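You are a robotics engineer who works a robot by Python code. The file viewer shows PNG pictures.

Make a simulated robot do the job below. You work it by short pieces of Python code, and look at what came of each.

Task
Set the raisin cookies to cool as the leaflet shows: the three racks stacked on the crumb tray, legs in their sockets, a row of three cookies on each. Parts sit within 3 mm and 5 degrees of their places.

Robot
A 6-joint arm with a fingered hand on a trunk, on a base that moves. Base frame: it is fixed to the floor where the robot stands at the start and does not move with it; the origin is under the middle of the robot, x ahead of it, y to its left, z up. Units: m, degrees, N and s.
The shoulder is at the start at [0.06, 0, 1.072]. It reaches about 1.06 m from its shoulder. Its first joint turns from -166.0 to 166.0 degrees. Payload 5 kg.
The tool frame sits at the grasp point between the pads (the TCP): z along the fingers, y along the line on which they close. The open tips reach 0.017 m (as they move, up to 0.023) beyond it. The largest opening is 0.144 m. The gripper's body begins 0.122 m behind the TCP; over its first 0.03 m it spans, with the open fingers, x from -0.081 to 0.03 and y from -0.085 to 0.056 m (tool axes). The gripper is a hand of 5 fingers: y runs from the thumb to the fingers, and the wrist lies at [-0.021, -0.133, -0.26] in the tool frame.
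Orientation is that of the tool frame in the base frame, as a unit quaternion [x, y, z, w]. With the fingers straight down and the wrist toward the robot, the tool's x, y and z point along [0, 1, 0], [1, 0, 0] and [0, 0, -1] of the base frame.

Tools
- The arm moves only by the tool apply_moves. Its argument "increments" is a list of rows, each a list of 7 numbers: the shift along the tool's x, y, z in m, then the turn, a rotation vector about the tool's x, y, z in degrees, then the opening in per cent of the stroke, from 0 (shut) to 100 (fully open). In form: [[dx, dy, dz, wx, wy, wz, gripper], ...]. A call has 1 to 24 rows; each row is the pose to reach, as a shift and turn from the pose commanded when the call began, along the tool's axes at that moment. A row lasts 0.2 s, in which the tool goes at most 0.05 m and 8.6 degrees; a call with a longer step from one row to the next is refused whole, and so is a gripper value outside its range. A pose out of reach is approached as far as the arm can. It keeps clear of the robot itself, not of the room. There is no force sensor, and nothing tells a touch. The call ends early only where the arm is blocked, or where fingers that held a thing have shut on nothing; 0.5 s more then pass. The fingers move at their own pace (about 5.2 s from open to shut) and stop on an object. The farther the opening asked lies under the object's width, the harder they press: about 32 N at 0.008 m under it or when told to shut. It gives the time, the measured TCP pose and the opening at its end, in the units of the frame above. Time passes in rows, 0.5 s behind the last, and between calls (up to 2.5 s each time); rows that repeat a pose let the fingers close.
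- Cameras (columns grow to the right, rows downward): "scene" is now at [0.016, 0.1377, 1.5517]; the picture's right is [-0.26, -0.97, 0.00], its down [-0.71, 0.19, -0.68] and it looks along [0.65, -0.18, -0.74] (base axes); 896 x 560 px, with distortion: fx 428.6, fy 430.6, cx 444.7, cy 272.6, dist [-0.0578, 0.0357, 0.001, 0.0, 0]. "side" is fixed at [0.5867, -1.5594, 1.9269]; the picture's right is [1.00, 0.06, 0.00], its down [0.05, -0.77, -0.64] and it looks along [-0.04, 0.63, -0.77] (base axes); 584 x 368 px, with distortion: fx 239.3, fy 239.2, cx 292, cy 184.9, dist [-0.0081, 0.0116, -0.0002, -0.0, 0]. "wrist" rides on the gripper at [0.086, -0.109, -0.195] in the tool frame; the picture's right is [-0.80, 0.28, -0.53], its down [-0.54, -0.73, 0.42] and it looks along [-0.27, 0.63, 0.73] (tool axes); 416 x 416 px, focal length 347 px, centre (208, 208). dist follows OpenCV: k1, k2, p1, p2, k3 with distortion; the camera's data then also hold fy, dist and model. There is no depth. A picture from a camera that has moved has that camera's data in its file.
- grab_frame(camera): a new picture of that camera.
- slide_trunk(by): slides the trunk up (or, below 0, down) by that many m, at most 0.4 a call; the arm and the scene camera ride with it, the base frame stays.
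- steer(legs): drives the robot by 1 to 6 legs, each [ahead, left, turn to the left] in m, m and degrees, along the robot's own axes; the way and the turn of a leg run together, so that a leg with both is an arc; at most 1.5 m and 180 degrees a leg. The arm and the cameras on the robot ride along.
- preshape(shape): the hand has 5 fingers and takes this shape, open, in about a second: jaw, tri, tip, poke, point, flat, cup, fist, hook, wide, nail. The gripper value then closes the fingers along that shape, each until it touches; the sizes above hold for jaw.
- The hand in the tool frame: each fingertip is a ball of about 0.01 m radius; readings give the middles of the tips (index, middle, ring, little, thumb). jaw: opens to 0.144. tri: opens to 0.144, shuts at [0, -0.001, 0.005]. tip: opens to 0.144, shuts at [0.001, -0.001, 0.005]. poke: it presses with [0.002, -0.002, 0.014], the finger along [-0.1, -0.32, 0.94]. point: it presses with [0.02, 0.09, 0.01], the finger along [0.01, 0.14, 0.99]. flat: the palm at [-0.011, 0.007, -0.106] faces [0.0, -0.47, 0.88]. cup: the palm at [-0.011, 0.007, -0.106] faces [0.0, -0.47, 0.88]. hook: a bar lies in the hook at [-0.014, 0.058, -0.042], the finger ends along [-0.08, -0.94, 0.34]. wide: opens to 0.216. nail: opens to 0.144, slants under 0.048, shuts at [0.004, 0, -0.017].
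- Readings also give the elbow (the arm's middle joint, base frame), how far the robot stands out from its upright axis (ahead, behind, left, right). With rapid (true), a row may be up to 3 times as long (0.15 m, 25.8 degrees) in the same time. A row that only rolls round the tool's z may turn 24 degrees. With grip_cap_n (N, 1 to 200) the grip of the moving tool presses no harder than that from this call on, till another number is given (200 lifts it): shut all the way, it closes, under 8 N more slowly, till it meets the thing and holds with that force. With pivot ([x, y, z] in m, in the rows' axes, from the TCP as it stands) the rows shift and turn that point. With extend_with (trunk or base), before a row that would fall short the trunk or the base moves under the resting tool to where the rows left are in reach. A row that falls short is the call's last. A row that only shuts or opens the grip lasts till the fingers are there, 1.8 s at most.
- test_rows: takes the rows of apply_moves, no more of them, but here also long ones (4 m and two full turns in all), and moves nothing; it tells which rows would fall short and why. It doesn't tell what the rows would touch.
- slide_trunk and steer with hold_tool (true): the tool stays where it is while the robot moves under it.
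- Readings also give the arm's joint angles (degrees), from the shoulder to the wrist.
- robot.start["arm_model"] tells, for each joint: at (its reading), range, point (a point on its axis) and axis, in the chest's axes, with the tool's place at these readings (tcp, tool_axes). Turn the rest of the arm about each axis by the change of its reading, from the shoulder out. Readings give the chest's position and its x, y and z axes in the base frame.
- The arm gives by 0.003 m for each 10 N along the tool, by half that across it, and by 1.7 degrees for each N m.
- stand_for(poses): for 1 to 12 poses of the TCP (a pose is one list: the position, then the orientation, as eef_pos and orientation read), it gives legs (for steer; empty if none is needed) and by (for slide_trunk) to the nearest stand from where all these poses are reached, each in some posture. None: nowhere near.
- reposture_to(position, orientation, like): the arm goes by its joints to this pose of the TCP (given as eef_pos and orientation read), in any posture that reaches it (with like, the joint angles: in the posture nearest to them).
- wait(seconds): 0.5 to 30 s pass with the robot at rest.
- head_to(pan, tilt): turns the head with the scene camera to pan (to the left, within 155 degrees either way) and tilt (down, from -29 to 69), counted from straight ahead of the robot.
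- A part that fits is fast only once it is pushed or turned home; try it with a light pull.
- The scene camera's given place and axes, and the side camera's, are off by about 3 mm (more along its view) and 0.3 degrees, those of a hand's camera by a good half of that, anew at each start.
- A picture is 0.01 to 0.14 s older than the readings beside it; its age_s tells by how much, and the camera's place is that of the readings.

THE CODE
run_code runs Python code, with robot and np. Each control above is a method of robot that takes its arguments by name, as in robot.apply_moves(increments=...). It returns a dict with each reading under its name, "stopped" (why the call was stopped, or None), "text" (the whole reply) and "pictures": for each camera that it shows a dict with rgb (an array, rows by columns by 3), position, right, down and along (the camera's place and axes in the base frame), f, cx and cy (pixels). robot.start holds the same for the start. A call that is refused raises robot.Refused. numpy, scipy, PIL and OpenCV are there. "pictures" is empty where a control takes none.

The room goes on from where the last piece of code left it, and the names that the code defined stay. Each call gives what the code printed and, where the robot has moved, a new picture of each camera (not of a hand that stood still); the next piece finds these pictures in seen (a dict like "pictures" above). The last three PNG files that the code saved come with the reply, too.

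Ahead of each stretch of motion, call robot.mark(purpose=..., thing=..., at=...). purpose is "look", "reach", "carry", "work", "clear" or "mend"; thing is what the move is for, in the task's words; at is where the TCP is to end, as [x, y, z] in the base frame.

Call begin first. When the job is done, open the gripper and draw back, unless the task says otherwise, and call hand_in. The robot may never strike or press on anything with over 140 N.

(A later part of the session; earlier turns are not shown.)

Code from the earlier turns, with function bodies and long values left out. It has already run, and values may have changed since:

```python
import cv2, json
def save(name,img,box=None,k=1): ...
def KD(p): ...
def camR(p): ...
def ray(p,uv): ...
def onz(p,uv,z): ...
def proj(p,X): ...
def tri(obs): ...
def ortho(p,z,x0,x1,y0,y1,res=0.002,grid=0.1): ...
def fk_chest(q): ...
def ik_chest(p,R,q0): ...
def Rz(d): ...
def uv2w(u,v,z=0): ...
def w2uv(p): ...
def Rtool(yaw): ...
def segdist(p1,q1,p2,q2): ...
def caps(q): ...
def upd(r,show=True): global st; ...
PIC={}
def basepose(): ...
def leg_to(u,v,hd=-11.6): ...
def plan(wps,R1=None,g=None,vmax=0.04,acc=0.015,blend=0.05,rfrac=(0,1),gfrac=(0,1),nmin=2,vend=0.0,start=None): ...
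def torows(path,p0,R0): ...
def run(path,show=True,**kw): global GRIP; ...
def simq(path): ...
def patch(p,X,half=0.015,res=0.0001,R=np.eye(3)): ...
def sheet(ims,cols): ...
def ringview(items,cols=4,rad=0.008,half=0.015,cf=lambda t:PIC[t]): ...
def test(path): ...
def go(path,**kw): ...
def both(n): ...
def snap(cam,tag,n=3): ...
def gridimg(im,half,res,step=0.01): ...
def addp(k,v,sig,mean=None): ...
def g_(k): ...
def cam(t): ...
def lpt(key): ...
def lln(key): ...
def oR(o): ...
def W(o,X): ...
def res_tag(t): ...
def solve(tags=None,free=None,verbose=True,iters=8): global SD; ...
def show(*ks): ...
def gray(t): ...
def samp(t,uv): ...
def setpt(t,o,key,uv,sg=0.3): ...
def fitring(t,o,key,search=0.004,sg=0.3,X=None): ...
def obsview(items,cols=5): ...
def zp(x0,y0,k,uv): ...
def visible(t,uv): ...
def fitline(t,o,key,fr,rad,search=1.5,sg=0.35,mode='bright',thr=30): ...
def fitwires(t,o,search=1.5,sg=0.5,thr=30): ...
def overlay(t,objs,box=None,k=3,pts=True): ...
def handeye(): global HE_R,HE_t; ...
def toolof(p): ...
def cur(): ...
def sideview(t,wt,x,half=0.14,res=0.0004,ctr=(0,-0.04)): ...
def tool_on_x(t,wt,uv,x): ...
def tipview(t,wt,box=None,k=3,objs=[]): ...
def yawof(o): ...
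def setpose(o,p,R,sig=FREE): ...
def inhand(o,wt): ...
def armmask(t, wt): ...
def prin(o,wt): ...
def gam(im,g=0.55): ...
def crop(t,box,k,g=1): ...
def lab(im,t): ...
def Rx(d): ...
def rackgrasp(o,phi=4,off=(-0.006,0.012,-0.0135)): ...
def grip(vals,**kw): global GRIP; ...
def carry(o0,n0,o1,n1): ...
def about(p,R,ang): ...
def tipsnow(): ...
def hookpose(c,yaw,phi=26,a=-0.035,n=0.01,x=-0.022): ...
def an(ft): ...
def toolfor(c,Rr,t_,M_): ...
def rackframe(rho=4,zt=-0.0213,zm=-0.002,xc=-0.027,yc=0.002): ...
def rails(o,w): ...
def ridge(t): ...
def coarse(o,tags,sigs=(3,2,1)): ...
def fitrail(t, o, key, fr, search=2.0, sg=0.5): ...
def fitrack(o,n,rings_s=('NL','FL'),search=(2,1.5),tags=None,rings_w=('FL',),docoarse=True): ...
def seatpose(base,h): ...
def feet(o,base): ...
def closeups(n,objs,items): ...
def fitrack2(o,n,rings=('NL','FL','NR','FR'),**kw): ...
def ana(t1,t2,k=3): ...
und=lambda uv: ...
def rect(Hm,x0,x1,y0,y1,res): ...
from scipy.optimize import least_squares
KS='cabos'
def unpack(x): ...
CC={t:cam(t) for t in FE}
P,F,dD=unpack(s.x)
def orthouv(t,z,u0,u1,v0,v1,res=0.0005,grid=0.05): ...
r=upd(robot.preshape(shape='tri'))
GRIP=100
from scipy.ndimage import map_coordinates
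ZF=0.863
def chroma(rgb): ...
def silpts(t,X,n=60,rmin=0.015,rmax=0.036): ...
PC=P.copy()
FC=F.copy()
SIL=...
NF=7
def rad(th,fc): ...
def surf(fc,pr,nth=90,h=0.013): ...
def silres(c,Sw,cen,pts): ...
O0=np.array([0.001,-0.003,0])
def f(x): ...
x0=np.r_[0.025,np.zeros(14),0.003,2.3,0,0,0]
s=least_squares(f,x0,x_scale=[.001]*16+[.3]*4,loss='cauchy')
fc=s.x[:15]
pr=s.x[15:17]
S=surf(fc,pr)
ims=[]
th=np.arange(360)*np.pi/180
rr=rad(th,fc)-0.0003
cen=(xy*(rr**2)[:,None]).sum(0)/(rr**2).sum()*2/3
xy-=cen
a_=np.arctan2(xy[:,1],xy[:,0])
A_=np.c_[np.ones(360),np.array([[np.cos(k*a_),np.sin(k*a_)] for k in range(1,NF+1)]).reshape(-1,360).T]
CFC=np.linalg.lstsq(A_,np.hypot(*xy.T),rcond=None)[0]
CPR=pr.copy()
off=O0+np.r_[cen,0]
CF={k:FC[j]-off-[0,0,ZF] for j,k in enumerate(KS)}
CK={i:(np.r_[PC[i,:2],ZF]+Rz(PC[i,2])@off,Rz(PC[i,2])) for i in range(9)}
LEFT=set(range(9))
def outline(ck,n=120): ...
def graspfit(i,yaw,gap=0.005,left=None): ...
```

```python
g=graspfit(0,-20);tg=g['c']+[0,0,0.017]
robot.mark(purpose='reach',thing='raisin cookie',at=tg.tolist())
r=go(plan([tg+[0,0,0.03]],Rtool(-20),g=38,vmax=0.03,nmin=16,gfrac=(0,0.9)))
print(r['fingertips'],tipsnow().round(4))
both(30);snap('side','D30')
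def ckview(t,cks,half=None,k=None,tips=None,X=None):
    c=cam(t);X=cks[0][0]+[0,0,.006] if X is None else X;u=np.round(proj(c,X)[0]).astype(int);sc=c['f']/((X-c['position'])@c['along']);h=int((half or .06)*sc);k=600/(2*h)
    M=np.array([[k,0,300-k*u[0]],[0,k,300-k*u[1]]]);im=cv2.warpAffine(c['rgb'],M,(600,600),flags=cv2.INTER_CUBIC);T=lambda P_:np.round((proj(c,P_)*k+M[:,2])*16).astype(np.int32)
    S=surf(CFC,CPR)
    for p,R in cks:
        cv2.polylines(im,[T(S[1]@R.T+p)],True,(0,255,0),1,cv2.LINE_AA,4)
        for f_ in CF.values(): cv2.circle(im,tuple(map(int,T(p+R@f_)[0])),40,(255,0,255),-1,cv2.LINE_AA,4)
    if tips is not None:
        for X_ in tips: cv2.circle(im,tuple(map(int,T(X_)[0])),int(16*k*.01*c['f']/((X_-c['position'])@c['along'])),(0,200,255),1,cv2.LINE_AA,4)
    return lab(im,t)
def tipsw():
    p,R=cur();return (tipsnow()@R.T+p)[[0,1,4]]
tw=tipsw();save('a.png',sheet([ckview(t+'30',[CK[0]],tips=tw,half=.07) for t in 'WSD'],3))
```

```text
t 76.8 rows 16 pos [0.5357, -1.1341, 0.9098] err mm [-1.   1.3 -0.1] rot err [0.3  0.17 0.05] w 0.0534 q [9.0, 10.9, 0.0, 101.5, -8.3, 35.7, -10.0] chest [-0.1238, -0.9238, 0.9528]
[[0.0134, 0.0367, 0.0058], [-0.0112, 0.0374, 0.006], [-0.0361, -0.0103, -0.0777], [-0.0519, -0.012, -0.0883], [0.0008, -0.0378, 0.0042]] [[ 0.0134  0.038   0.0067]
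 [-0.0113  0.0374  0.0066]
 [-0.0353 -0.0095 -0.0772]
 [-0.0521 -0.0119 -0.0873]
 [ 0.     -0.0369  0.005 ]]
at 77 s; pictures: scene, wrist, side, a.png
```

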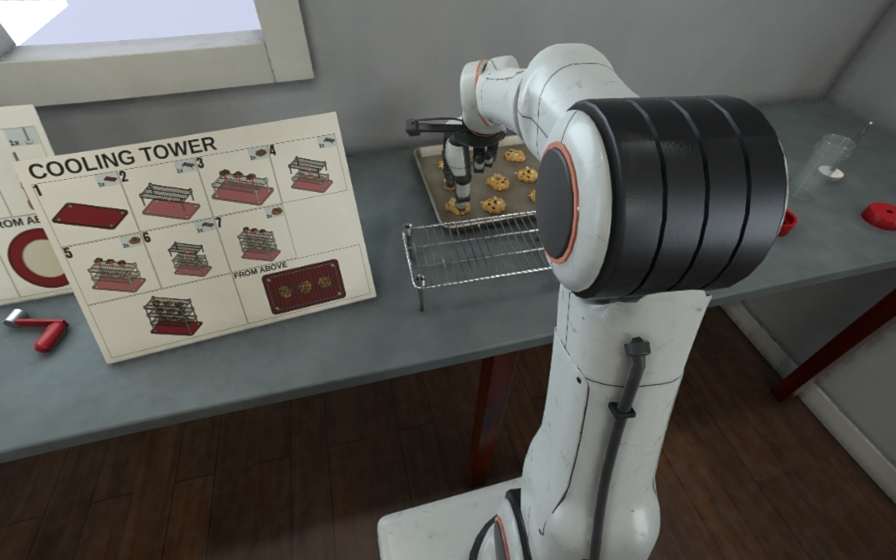

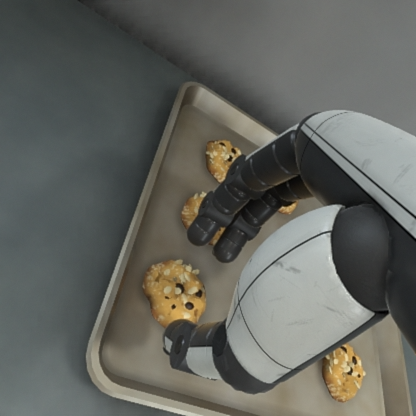

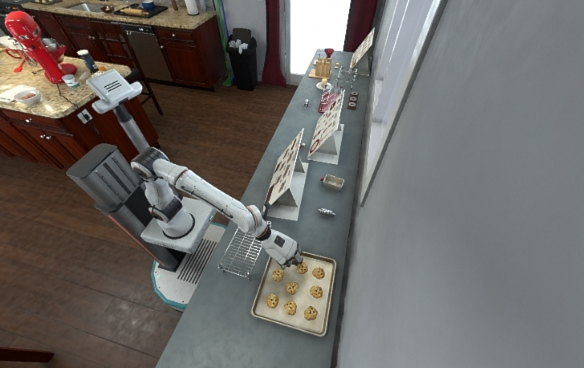

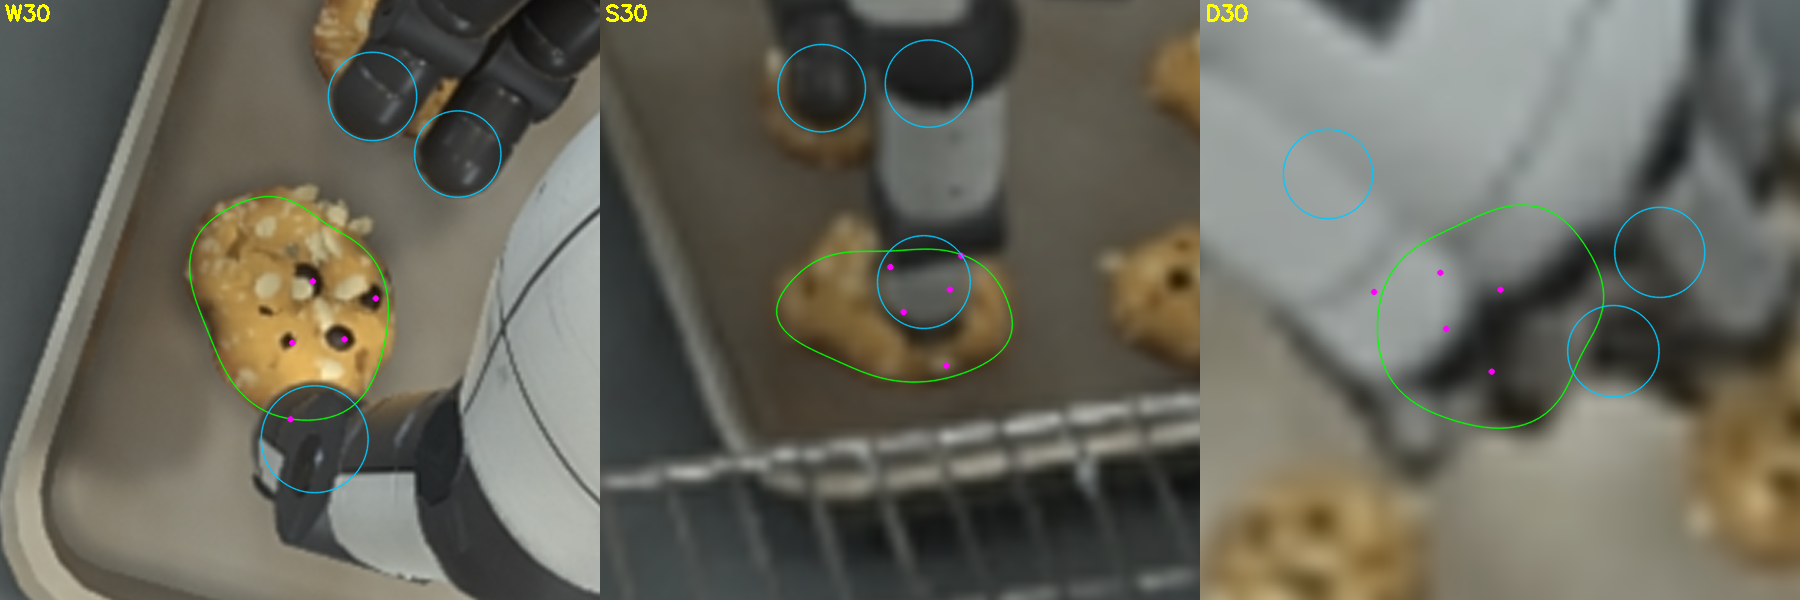

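```python
R=Rtool(-20);tg=g['c']+[0,0,0.0168]+R@[-0.0007,0.0007,0]
r=go(plan([tg],R,vmax=0.015,acc=0.008),grip_cap_n=5)
r=grip([0],grip_cap_n=5)
print(tipsnow().round(4),cur()[0].round(4))
both(31);snap('side','D31')
tw=tipsw();save('a.png',sheet([ckview(t+'31',[CK[0]],tips=tw,half=.06) for t in 'WSD'],3))
```

```text
t 78.2 rows 5 pos [0.5369, -1.1341, 0.8817] err mm [1.5 0.8 3.3] rot err [-0.19  0.2   0.03] w 0.0546 q [8.8, 12.7, 0.0, 103.4, -8.1, 31.1, -8.1] chest [-0.1239, -0.9238, 0.9529]
t 79.9 None w 0.037 [[0.0114, 0.0267, 0.0049], [-0.0129, 0.0259, 0.005], [-0.0348, -0.0106, -0.0831], [-0.0515, -0.0097, -0.0915], [0.0003, -0.031, 0.0042]]
[[ 0.0109  0.0267  0.0091]
 [-0.0138  0.0261  0.0092]
 [-0.0361 -0.0108 -0.0786]
 [-0.0523 -0.0113 -0.0875]
 [-0.0005 -0.0309  0.0083]] [ 0.5372 -1.1351  0.8832]
at 80 s; pictures: scene, wrist, side, a.png
```

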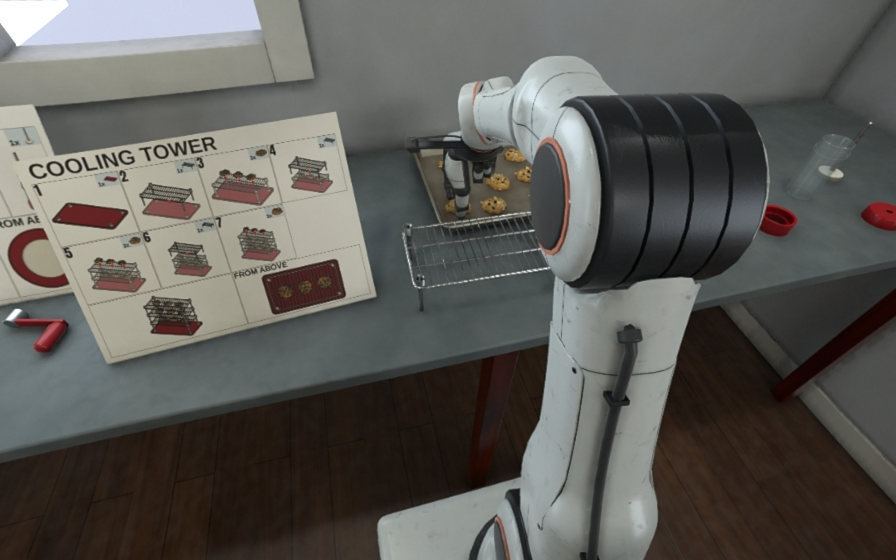

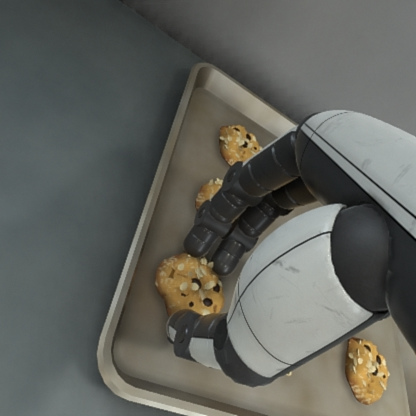

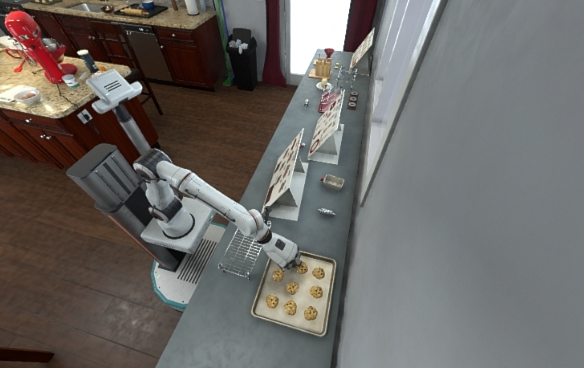

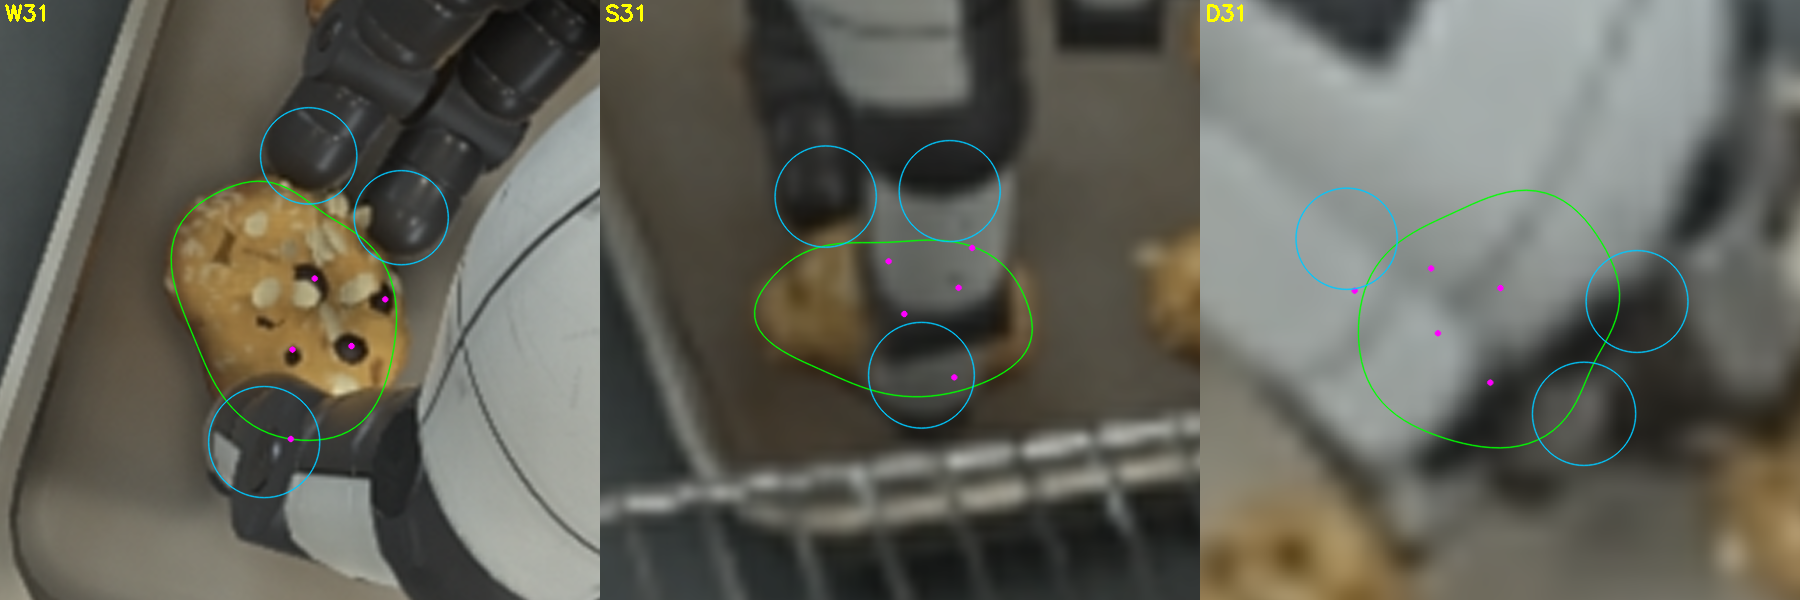

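```python
def tipsof(wt):
    p,R=toolof(PIC[wt]);return (np.array(PIC[wt]['st']['fingertips'])@R.T+p)[[0,1,4]]
ims=[]
for n in(31,30):
    tw=tipsof('W%d'%n);print(tw.round(4))
    ims+=[gam(ckview(t+str(n),[CK[0]],tips=tw,half=.05,X=tw.mean(0)),.6) for t in 'WSD']
save('a.png',sheet(ims,3))
tw=tipsof('W29');save('b.png',sheet([gam(ckview('S29',[],tips=tw,half=.03,X=tw[2]),.6),gam(ckview('S29',[],tips=tw,half=.03,X=tw[:2].mean(0)),.6),gam(ckview('W29',[],tips=tw,half=.03,X=tw[:2].mean(0)),.6)],3))
```

```text
[[ 0.5662 -1.1335  0.8782]
 [ 0.5571 -1.1561  0.8782]
 [ 0.5082 -1.1242  0.8791]]
[[ 0.5738 -1.1336  0.9039]
 [ 0.566  -1.1569  0.9036]
 [ 0.4994 -1.12    0.9058]]
at 80 s; pictures: a.png, b.png
```

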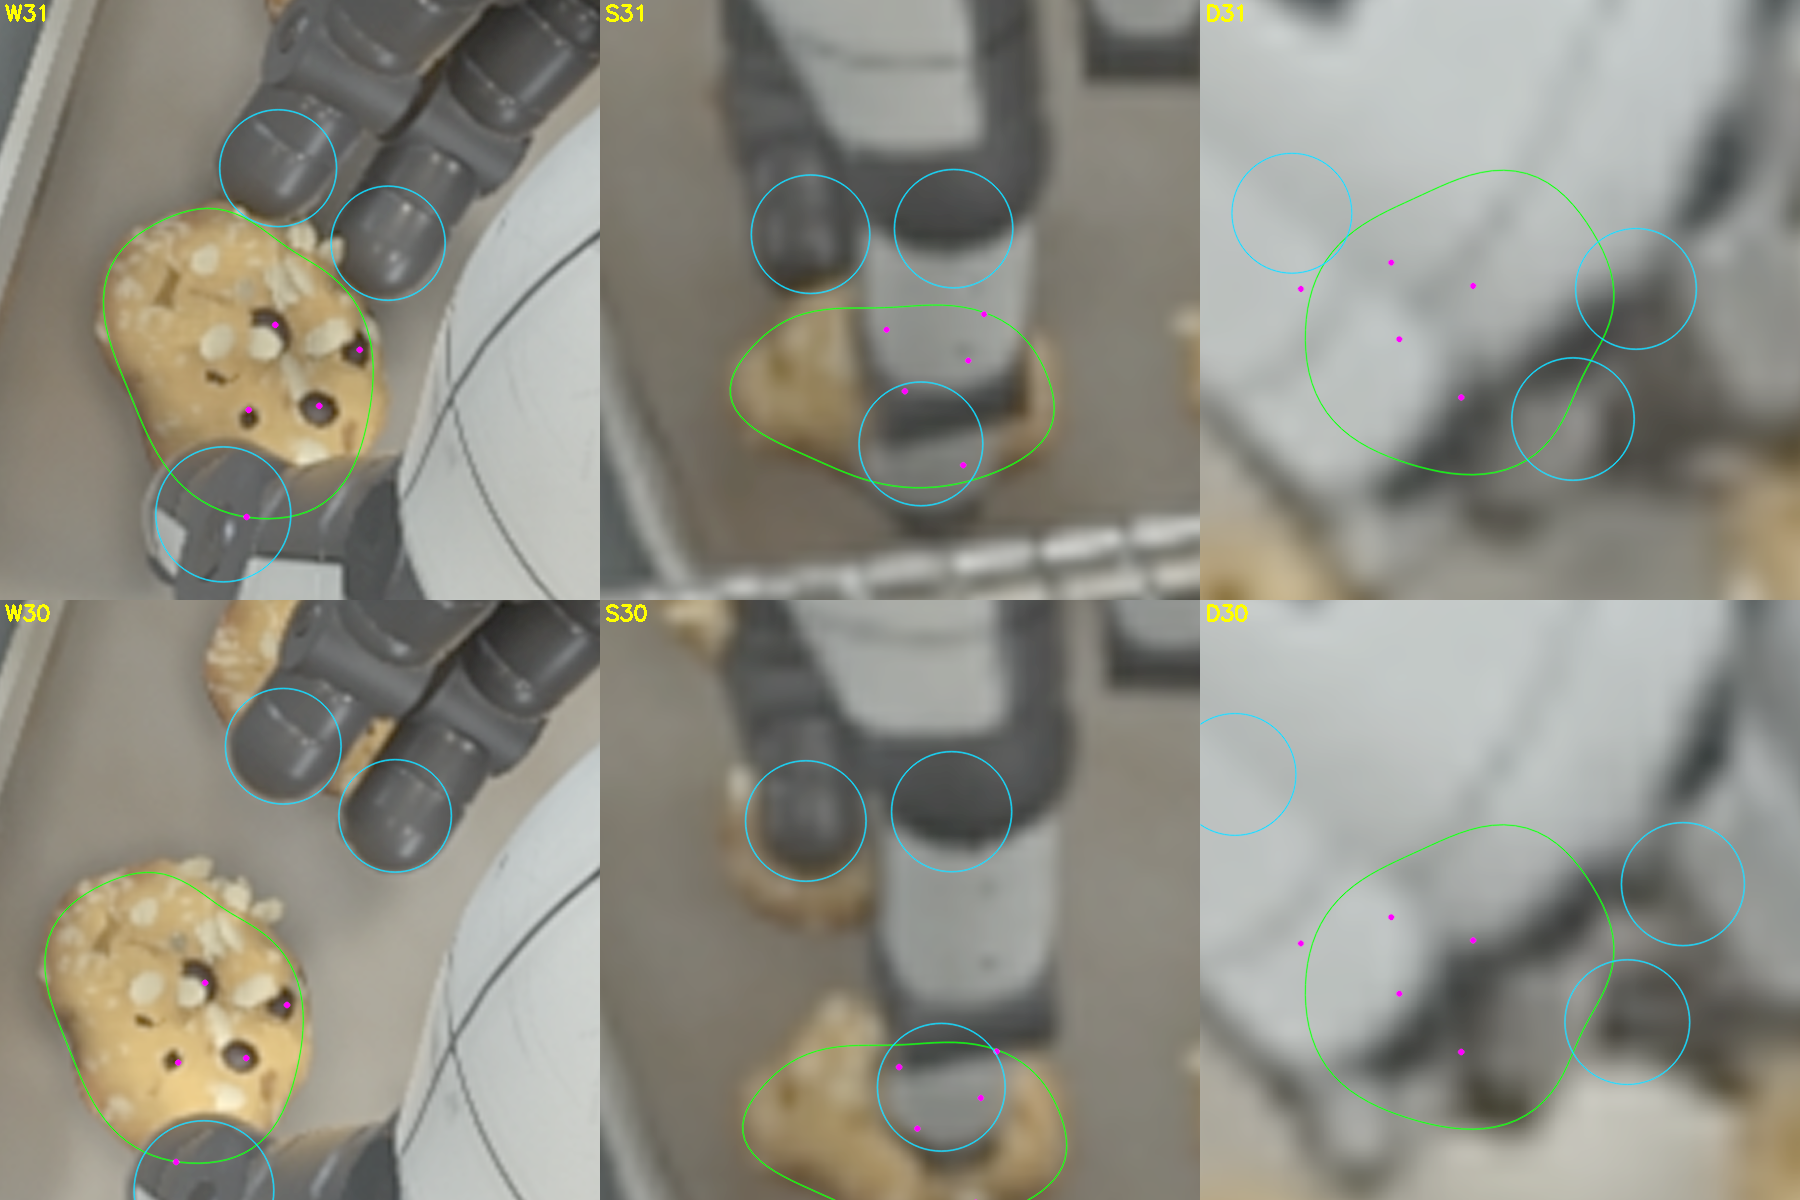

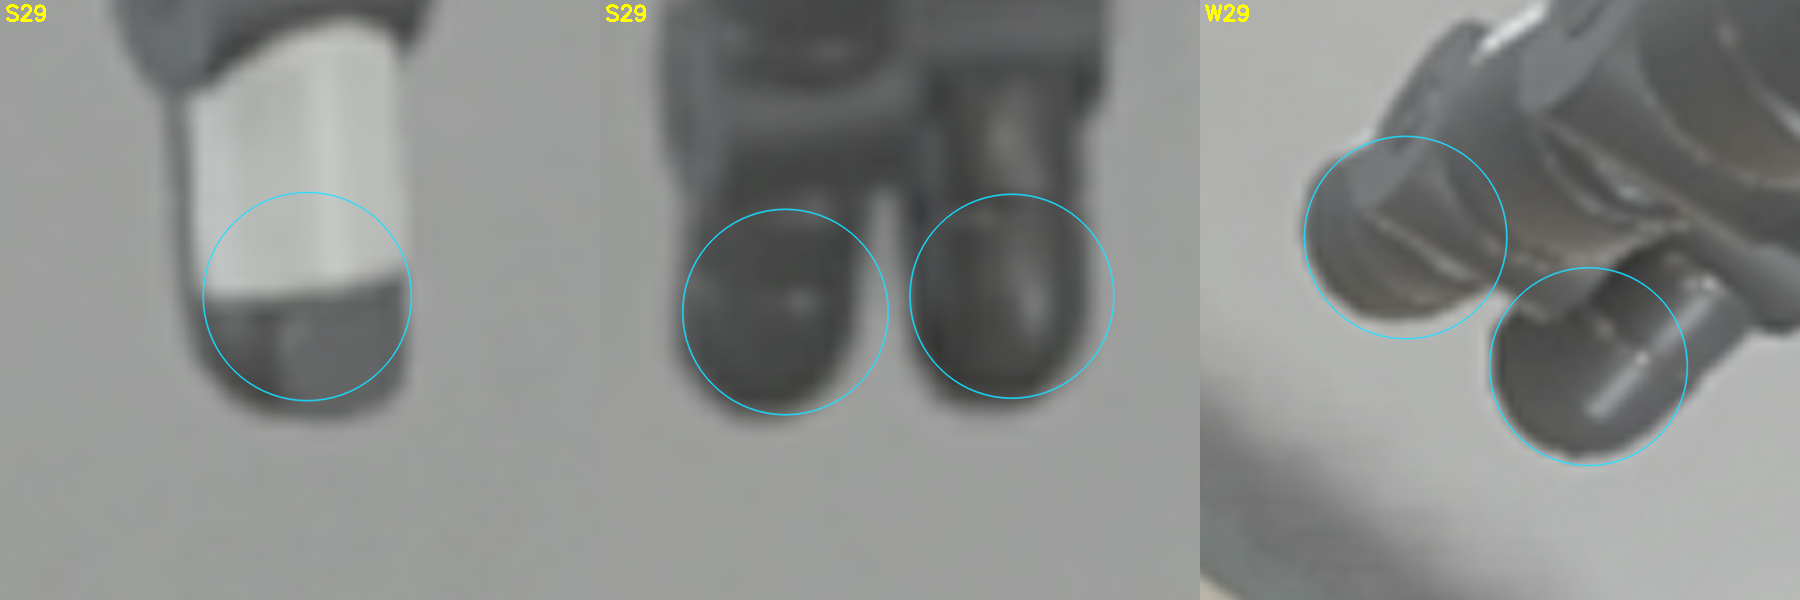

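```python
slot=lambda o,k:W(o,[0,0.079*k,0.0008])
robot.mark(purpose='carry',thing='raisin cookie',at=(slot('A26',1)+[0,0,.02]).tolist())
p,R=cur()
r=go(plan([p+[0,0,0.04]],R,vmax=0.01,acc=0.005));print(r['fingertips'])
both(32);snap('side','D32')
def moved(ck,w0,w1):
    p0,R0=toolof(PIC[w0]);p1,R1=toolof(PIC[w1]);return p1+R1@R0.T@(ck[0]-p0),R1@R0.T@ck[1]
ck=moved(CK[0],'W31','W32');tw=tipsof('W32')
save('a.png',sheet([gam(ckview(t+'32',[ck],tips=tw,half=.05,X=tw.mean(0)),.7) for t in 'WSD'],3))
```

```text
STOPPED t: 81.3
eef_pos: [0.5355, -1.1352, 0.9127]
orientation: [0.819, 0.574, -0.002, 0.002]
grip_width: 0.0197
shape: tri
fingertips: [[0.0123, 0.0192, 0.0055], [-0.0131, 0.0191, 0.0061], [-0.0357, -0.0102, -0.0786], [-0.0519, -0.0111, -0.0882], [0.0015, -0.021, 0.0041]]
joint angles: [8.8, 10.8, 0.0, 101.4, -9.3, 35.6, -9.3]
elbow: [0.0298, -0.972, 1.2904]
joints allow a turn about the tool's z of: [130.0, -110.0]
trunk travel left (down, up): [-0.361, 0.229]
robot x, y, heading: [-0.1244, -0.921, -11.2]
stands out: [0.763, 0.319, 0.319, 0.319]
chest position: [-0.1238, -0.9238, 0.9528]
chest axes: [[0.9803, -0.1976, -0.001], [0.1976, 0.9803, -0.0002], [0.001, 0.0, 1.0]]
head pan, tilt: [-14.9, 47.4]
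stopped in row 5: the held thing left the tool; the commanded pose is now the measured one
t 81.3 rows 7 pos [0.5355, -1.1352, 0.9127] err mm [ -1.7   0.5 -11.1] rot err [-0.05 -0.08  0.01] w 0.0197 q [8.8, 10.8, 0.0, 101.4, -9.3, 35.6, -9.3] chest [-0.1238, -0.9238, 0.9528]
[[0.0123, 0.0192, 0.0055], [-0.0131, 0.0191, 0.0061], [-0.0357, -0.0102, -0.0786], [-0.0519, -0.0111, -0.0882], [0.0015, -0.021, 0.0041]]
at 82 s; pictures: scene, wrist, side, a.png
```

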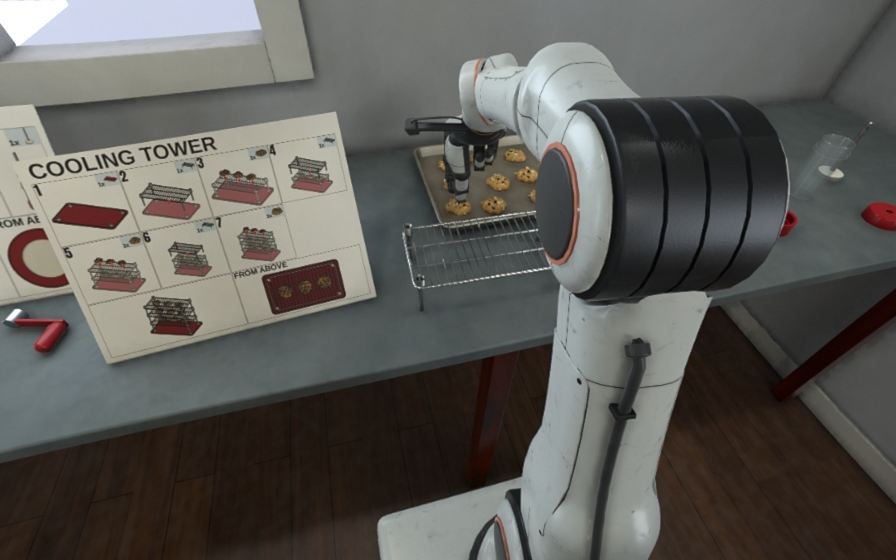

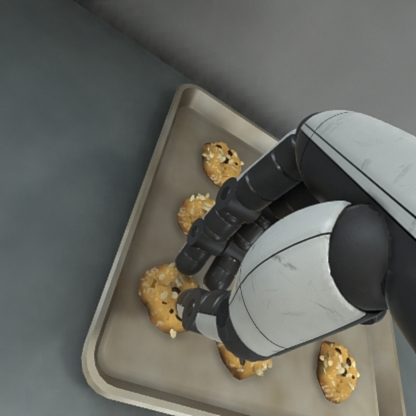

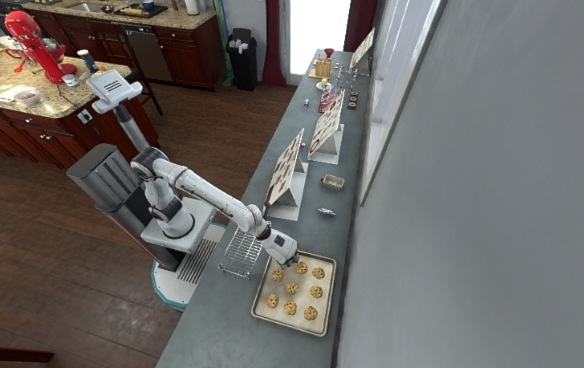

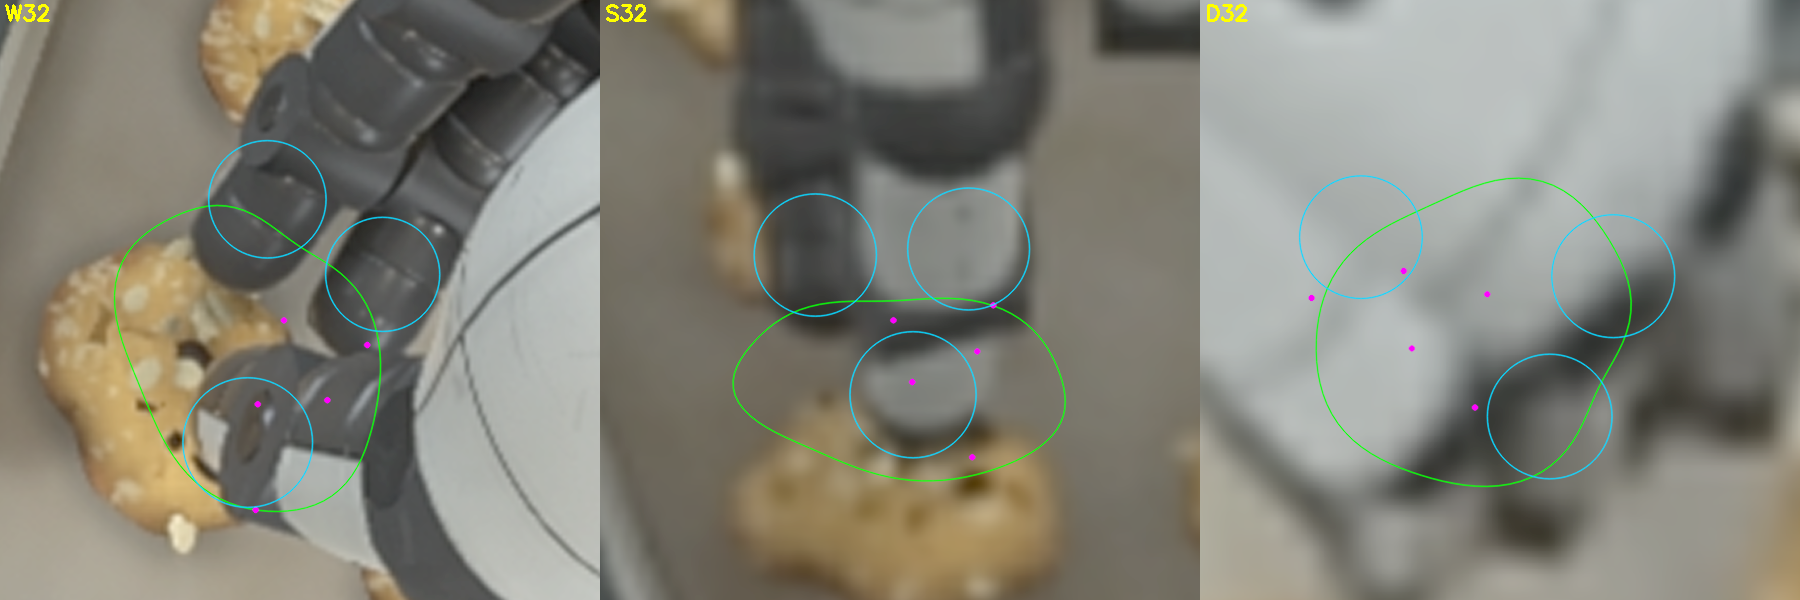

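```python
print(tipsnow().round(4),GRIP)
ims=[lab(crop('W30',(150,305,225,380),8,.6),'W30'),lab(crop('W31',(150,295,225,370),8,.6),'W31'),lab(crop('W32',(160,275,235,350),8,.6),'W32'),
lab(crop('W30',(175,165,275,265),6,.6),'W30'),lab(crop('W31',(170,180,270,280),6,.6),'W31'),lab(crop('W32',(165,195,265,295),6,.6),'W32')]
save('a.png',sheet(ims,3))
ims=[lab(crop(t,(435,165,495,225),10,.6),t) for t in['S30','S31','S32']]+[lab(crop(t,(270,240,310,280),15,.6),t) for t in['D30','D31','D32']]
save('b.png',sheet(ims,3))
```

```text
[[ 0.0111  0.0114  0.0049]
 [-0.0136  0.0108  0.005 ]
 [-0.0364 -0.0098 -0.0799]
 [-0.0529 -0.0112 -0.0878]
 [-0.001  -0.0161  0.0029]] 0.0
at 82 s; pictures: scene, wrist, side, a.png, b.png
```

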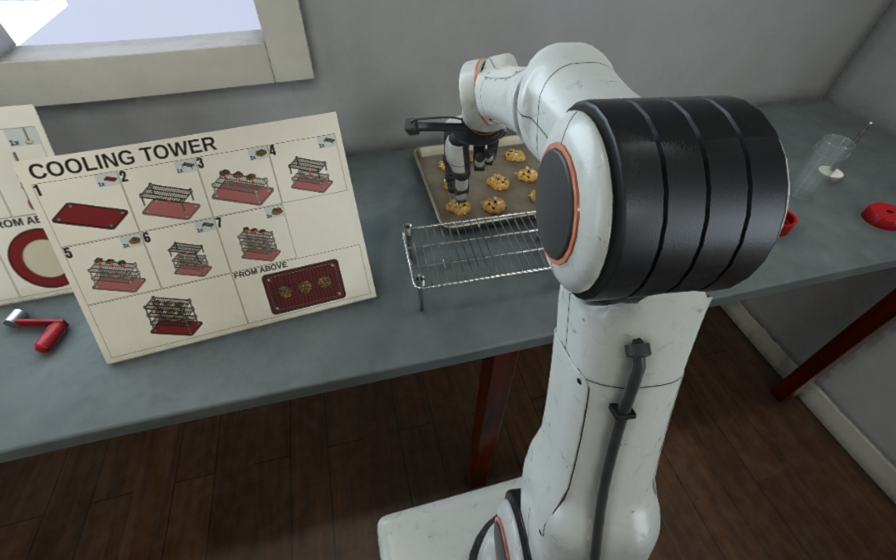

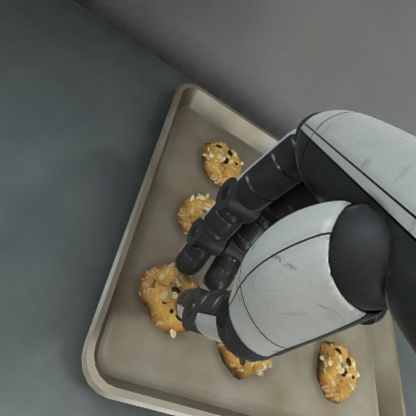

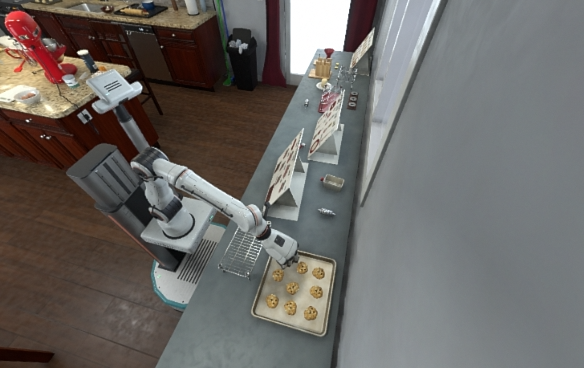

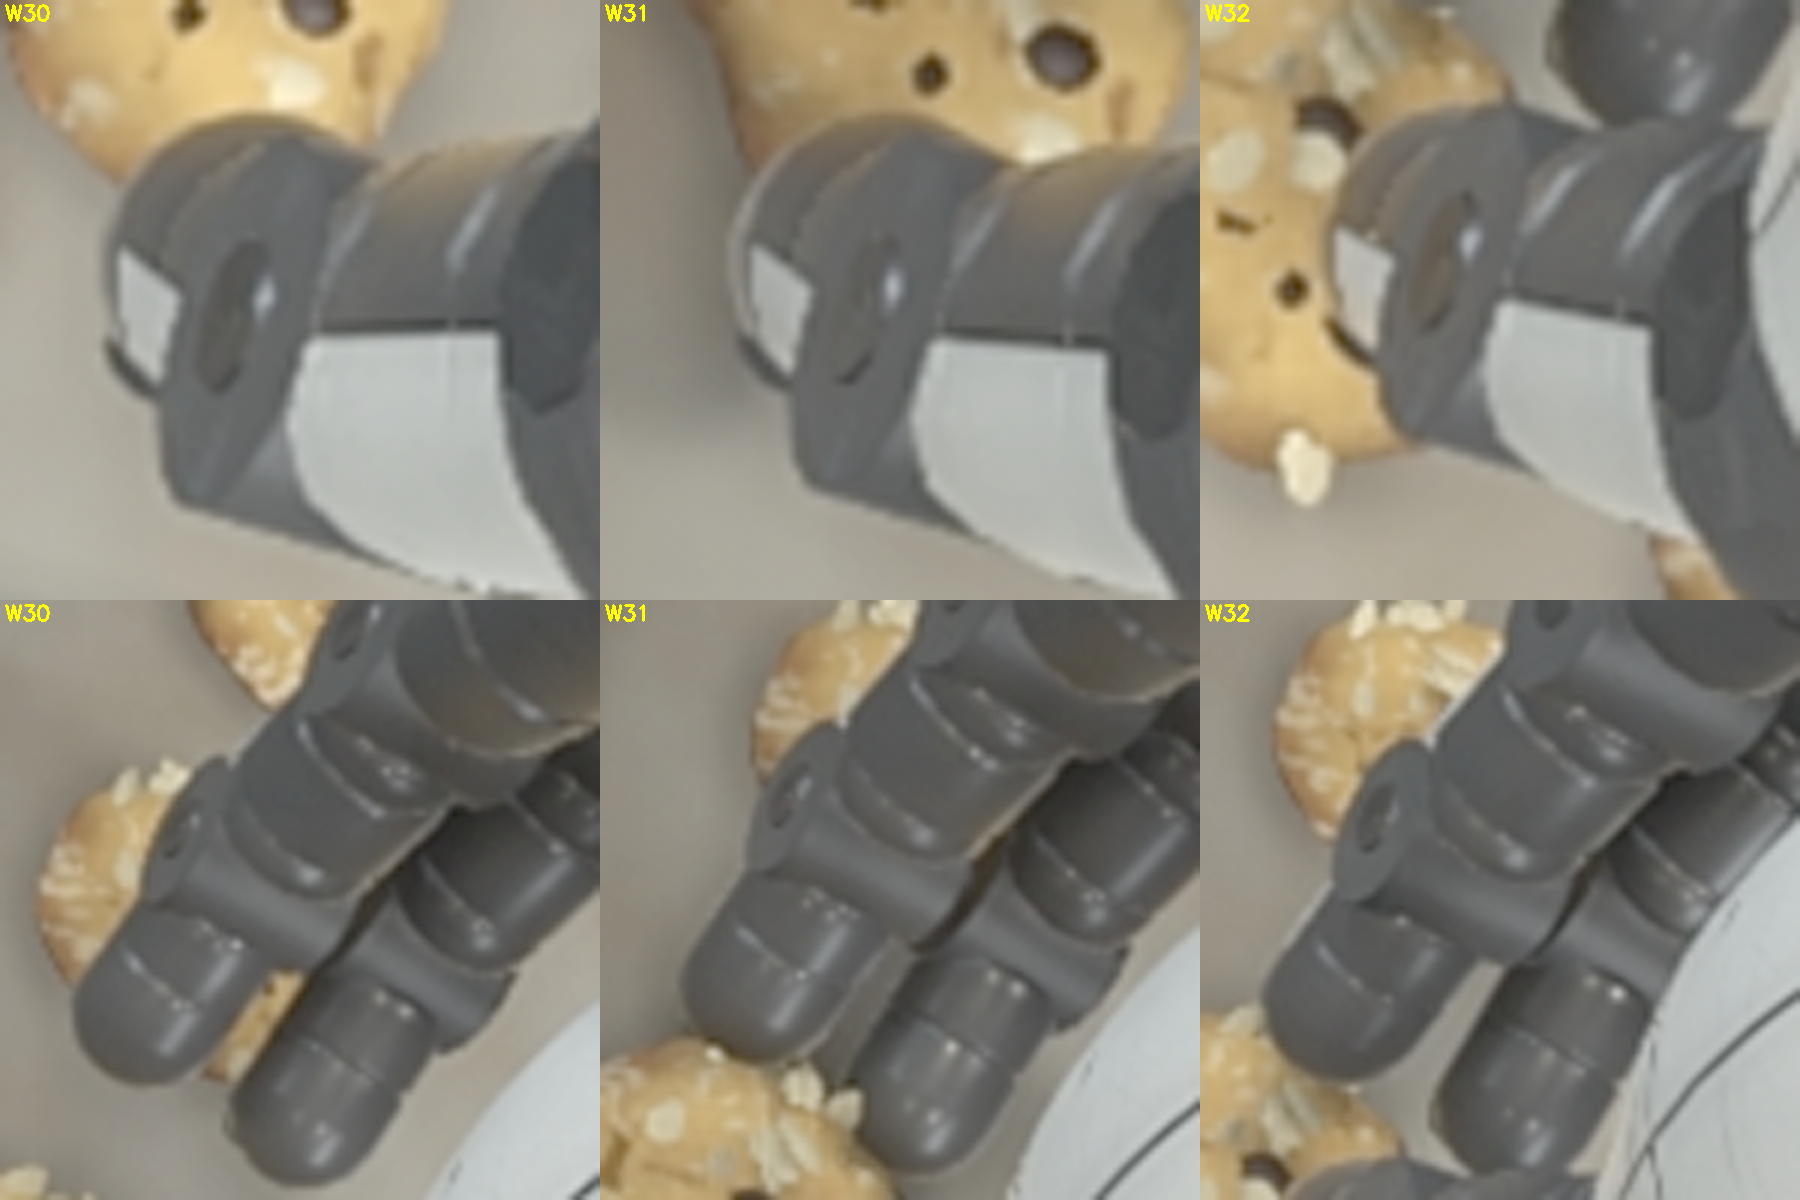

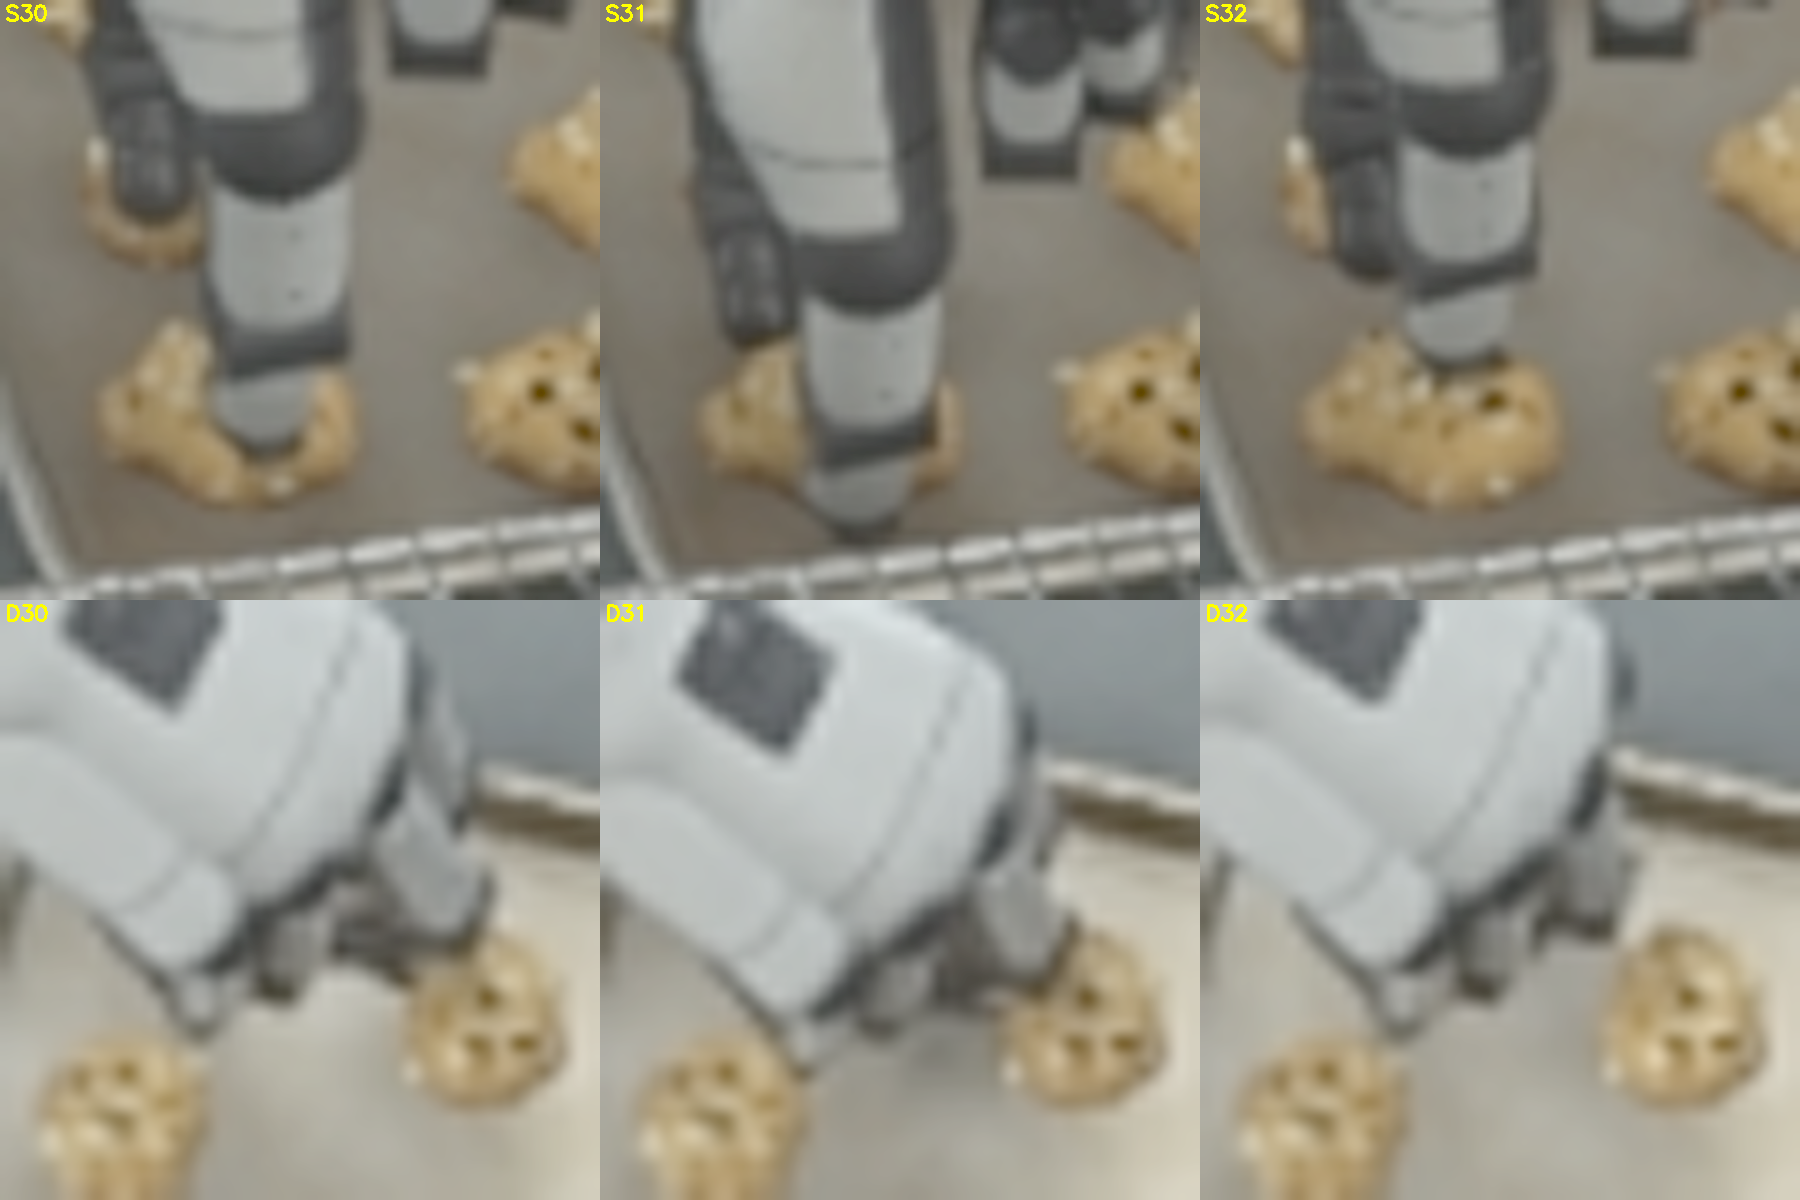

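```python
def toolray(t,uv,wt=None):
    p,R=toolof(PIC[wt or t]);o,d=ray(cam(t),uv);return R.T@(o-p),R.T@d
def onx(t,uv,x): o,d=toolray(t,uv);return ((o+d*(x-o[0])/d[0])*1000).round(1)
print('W30 tips',PIC['W30']['st']['fingertips'])
for x in(.022,.025,.028): print('idx DIP',onx('W30',zp(175,165,6,(183,232)),x),'PIP',onx('W30',zp(175,165,6,(348,32)),x))
for x in(.010,.013,.016): print('th IP',onx('W30',zp(150,305,8,(232,315)),x))
for x in(-.02,-.023,-.026): print('mid DIP right end low pt',onx('W30',zp(175,165,6,(485,420)),x), 'idx same',onx('W30',zp(175,165,6,(355,325)),x+.0246))
p,R=toolof(PIC['W30'])
for nm,a,b in[('nail left corner',zp(150,305,8,(108,345)),zp(435,165,10,(238,452))),('IP disc left-dorsal',zp(150,305,8,(180,500)),zp(435,165,10,(228,365)))]:
    X,e=tri([(cam('W30'),a),(cam('S30'),b)]);print(nm,(R.T@(X-p)*1000).round(1),e)
# floor height by matching the sheet's stains between near and far wrist pictures
from scipy.ndimage import gaussian_filter
a=[lab(gam(orthouv(t,z,0.66,0.99,-1.05,-0.93,0.0004,0.01),.7),t+' %.3f'%z) for z in(0.863,) for t in['W28','W30','W31','S30','D30']]
save('a.png',sheet(a,5))
```

```text
W30 tips [[0.0134, 0.0367, 0.0058], [-0.0112, 0.0374, 0.006], [-0.0361, -0.0103, -0.0777], [-0.0519, -0.012, -0.0883], [0.0008, -0.0378, 0.0042]]
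idx DIP [22.  53.3 -6.7] PIP [ 22.   69.2 -34.9]
idx DIP [ 25.   45.9 -15.3] PIP [ 25.   61.  -42.2]
idx DIP [ 28.   38.4 -23.9] PIP [ 28.   52.8 -49.5]
th IP [ 10.  -49.5 -17.6]
th IP [ 13.  -51.8 -24.5]
th IP [ 16.  -54.1 -31.3]
mid DIP right end low pt [-20.   46.9 -16.9] idx same [  4.6  40.8 -24.7]
mid DIP right end low pt [-23.   51.3 -12. ] idx same [  1.6  46.2 -18.6]
mid DIP right end low pt [-26.   55.6  -7. ] idx same [ -1.4  51.7 -12.4]
nail left corner [  5.6 -45.8  12. ] [0.0003, 0.0003]
IP disc left-dorsal [ 11.  -62.6 -22.4] [0.0003, 0.0003]
at 82 s; pictures: a.png
```

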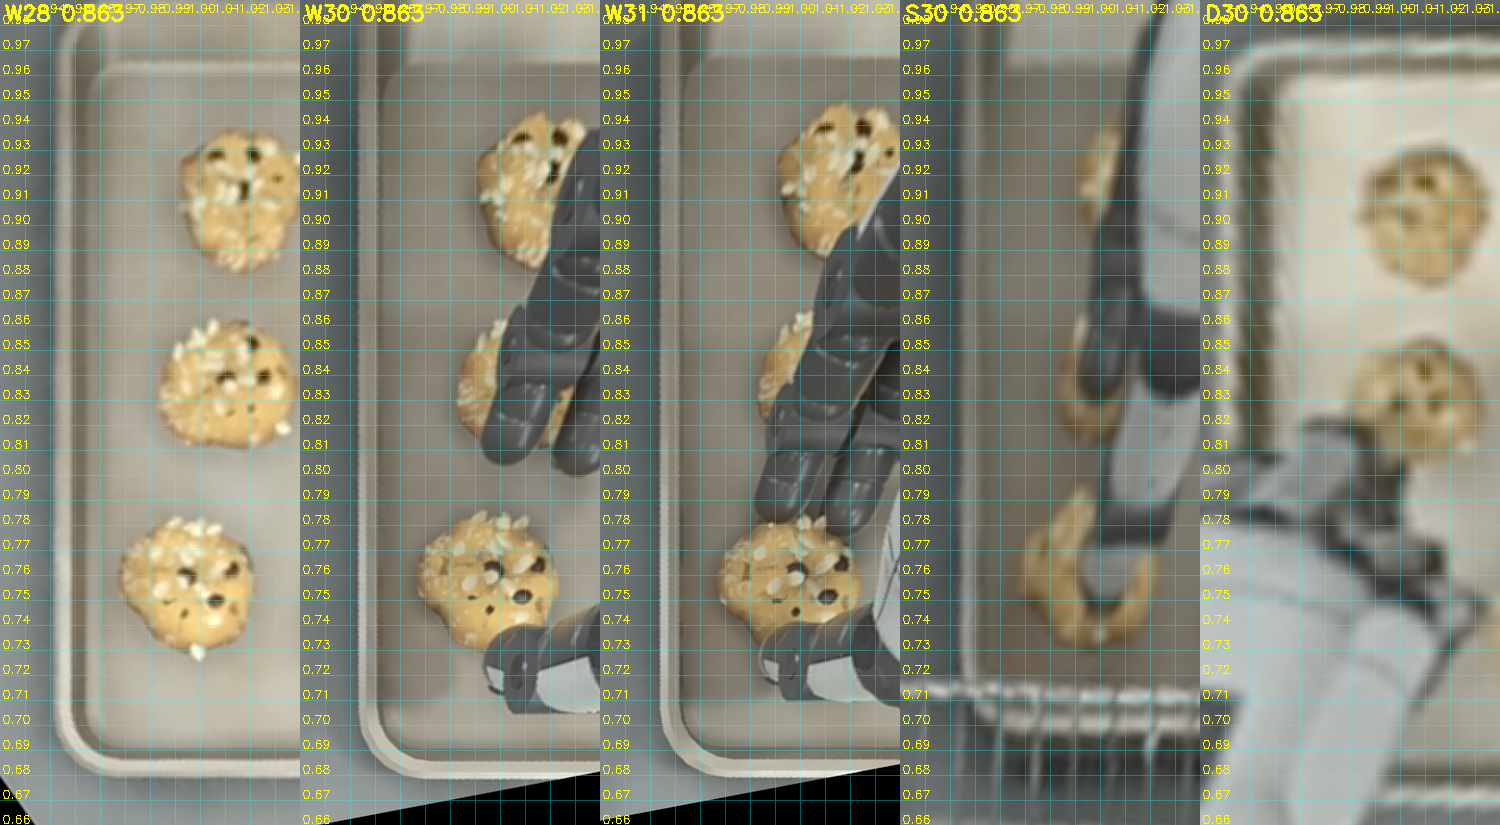

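```python
both(33)
L=outline((np.zeros(3),np.eye(3)),360)[:,:2]
for a in range(80,140,5):
    d=np.array([np.cos(np.radians(a)),np.sin(np.radians(a))]);print(a,((L@d).max()*1000).round(1),((L@d).min()*1000).round(1),(np.ptp(L@d)*1000).round(1))
ims=[gam(ckview(t,[CK[i]],half=.035),.7) for t,i in[('W30',0),('W32',0),('W31',2),('W31',6),('W32',2),('W32',6)]]
save('a.png',sheet(ims,3))
# the lowest view of the cookies: from the start
for t in['S0','S27','S20']:
    print(t,proj(cam(t),CK[0][0]),proj(cam(t),CK[4][0]))
save('b.png',crop('S30',(195,160,345,320),7,.8))
```

```text
80 26.2 -22.9 49.1
85 26.0 -23.0 49.0
90 25.8 -23.4 49.1
95 25.4 -23.7 49.1
100 25.0 -24.1 49.1
105 24.5 -24.4 48.9
110 23.9 -24.8 48.6
115 23.3 -25.0 48.3
120 22.9 -25.2 48.1
125 23.5 -25.4 48.9
130 24.2 -25.5 49.7
135 24.7 -25.7 50.4
S0 [[868.8123 219.8382]] [[892.5316 203.9862]]
S27 [[943.5396 127.798 ]] [[952.3831 112.0241]]
S20 [[943.3529 127.529 ]] [[952.2262 111.7492]]
at 82 s; pictures: a.png, b.png
```

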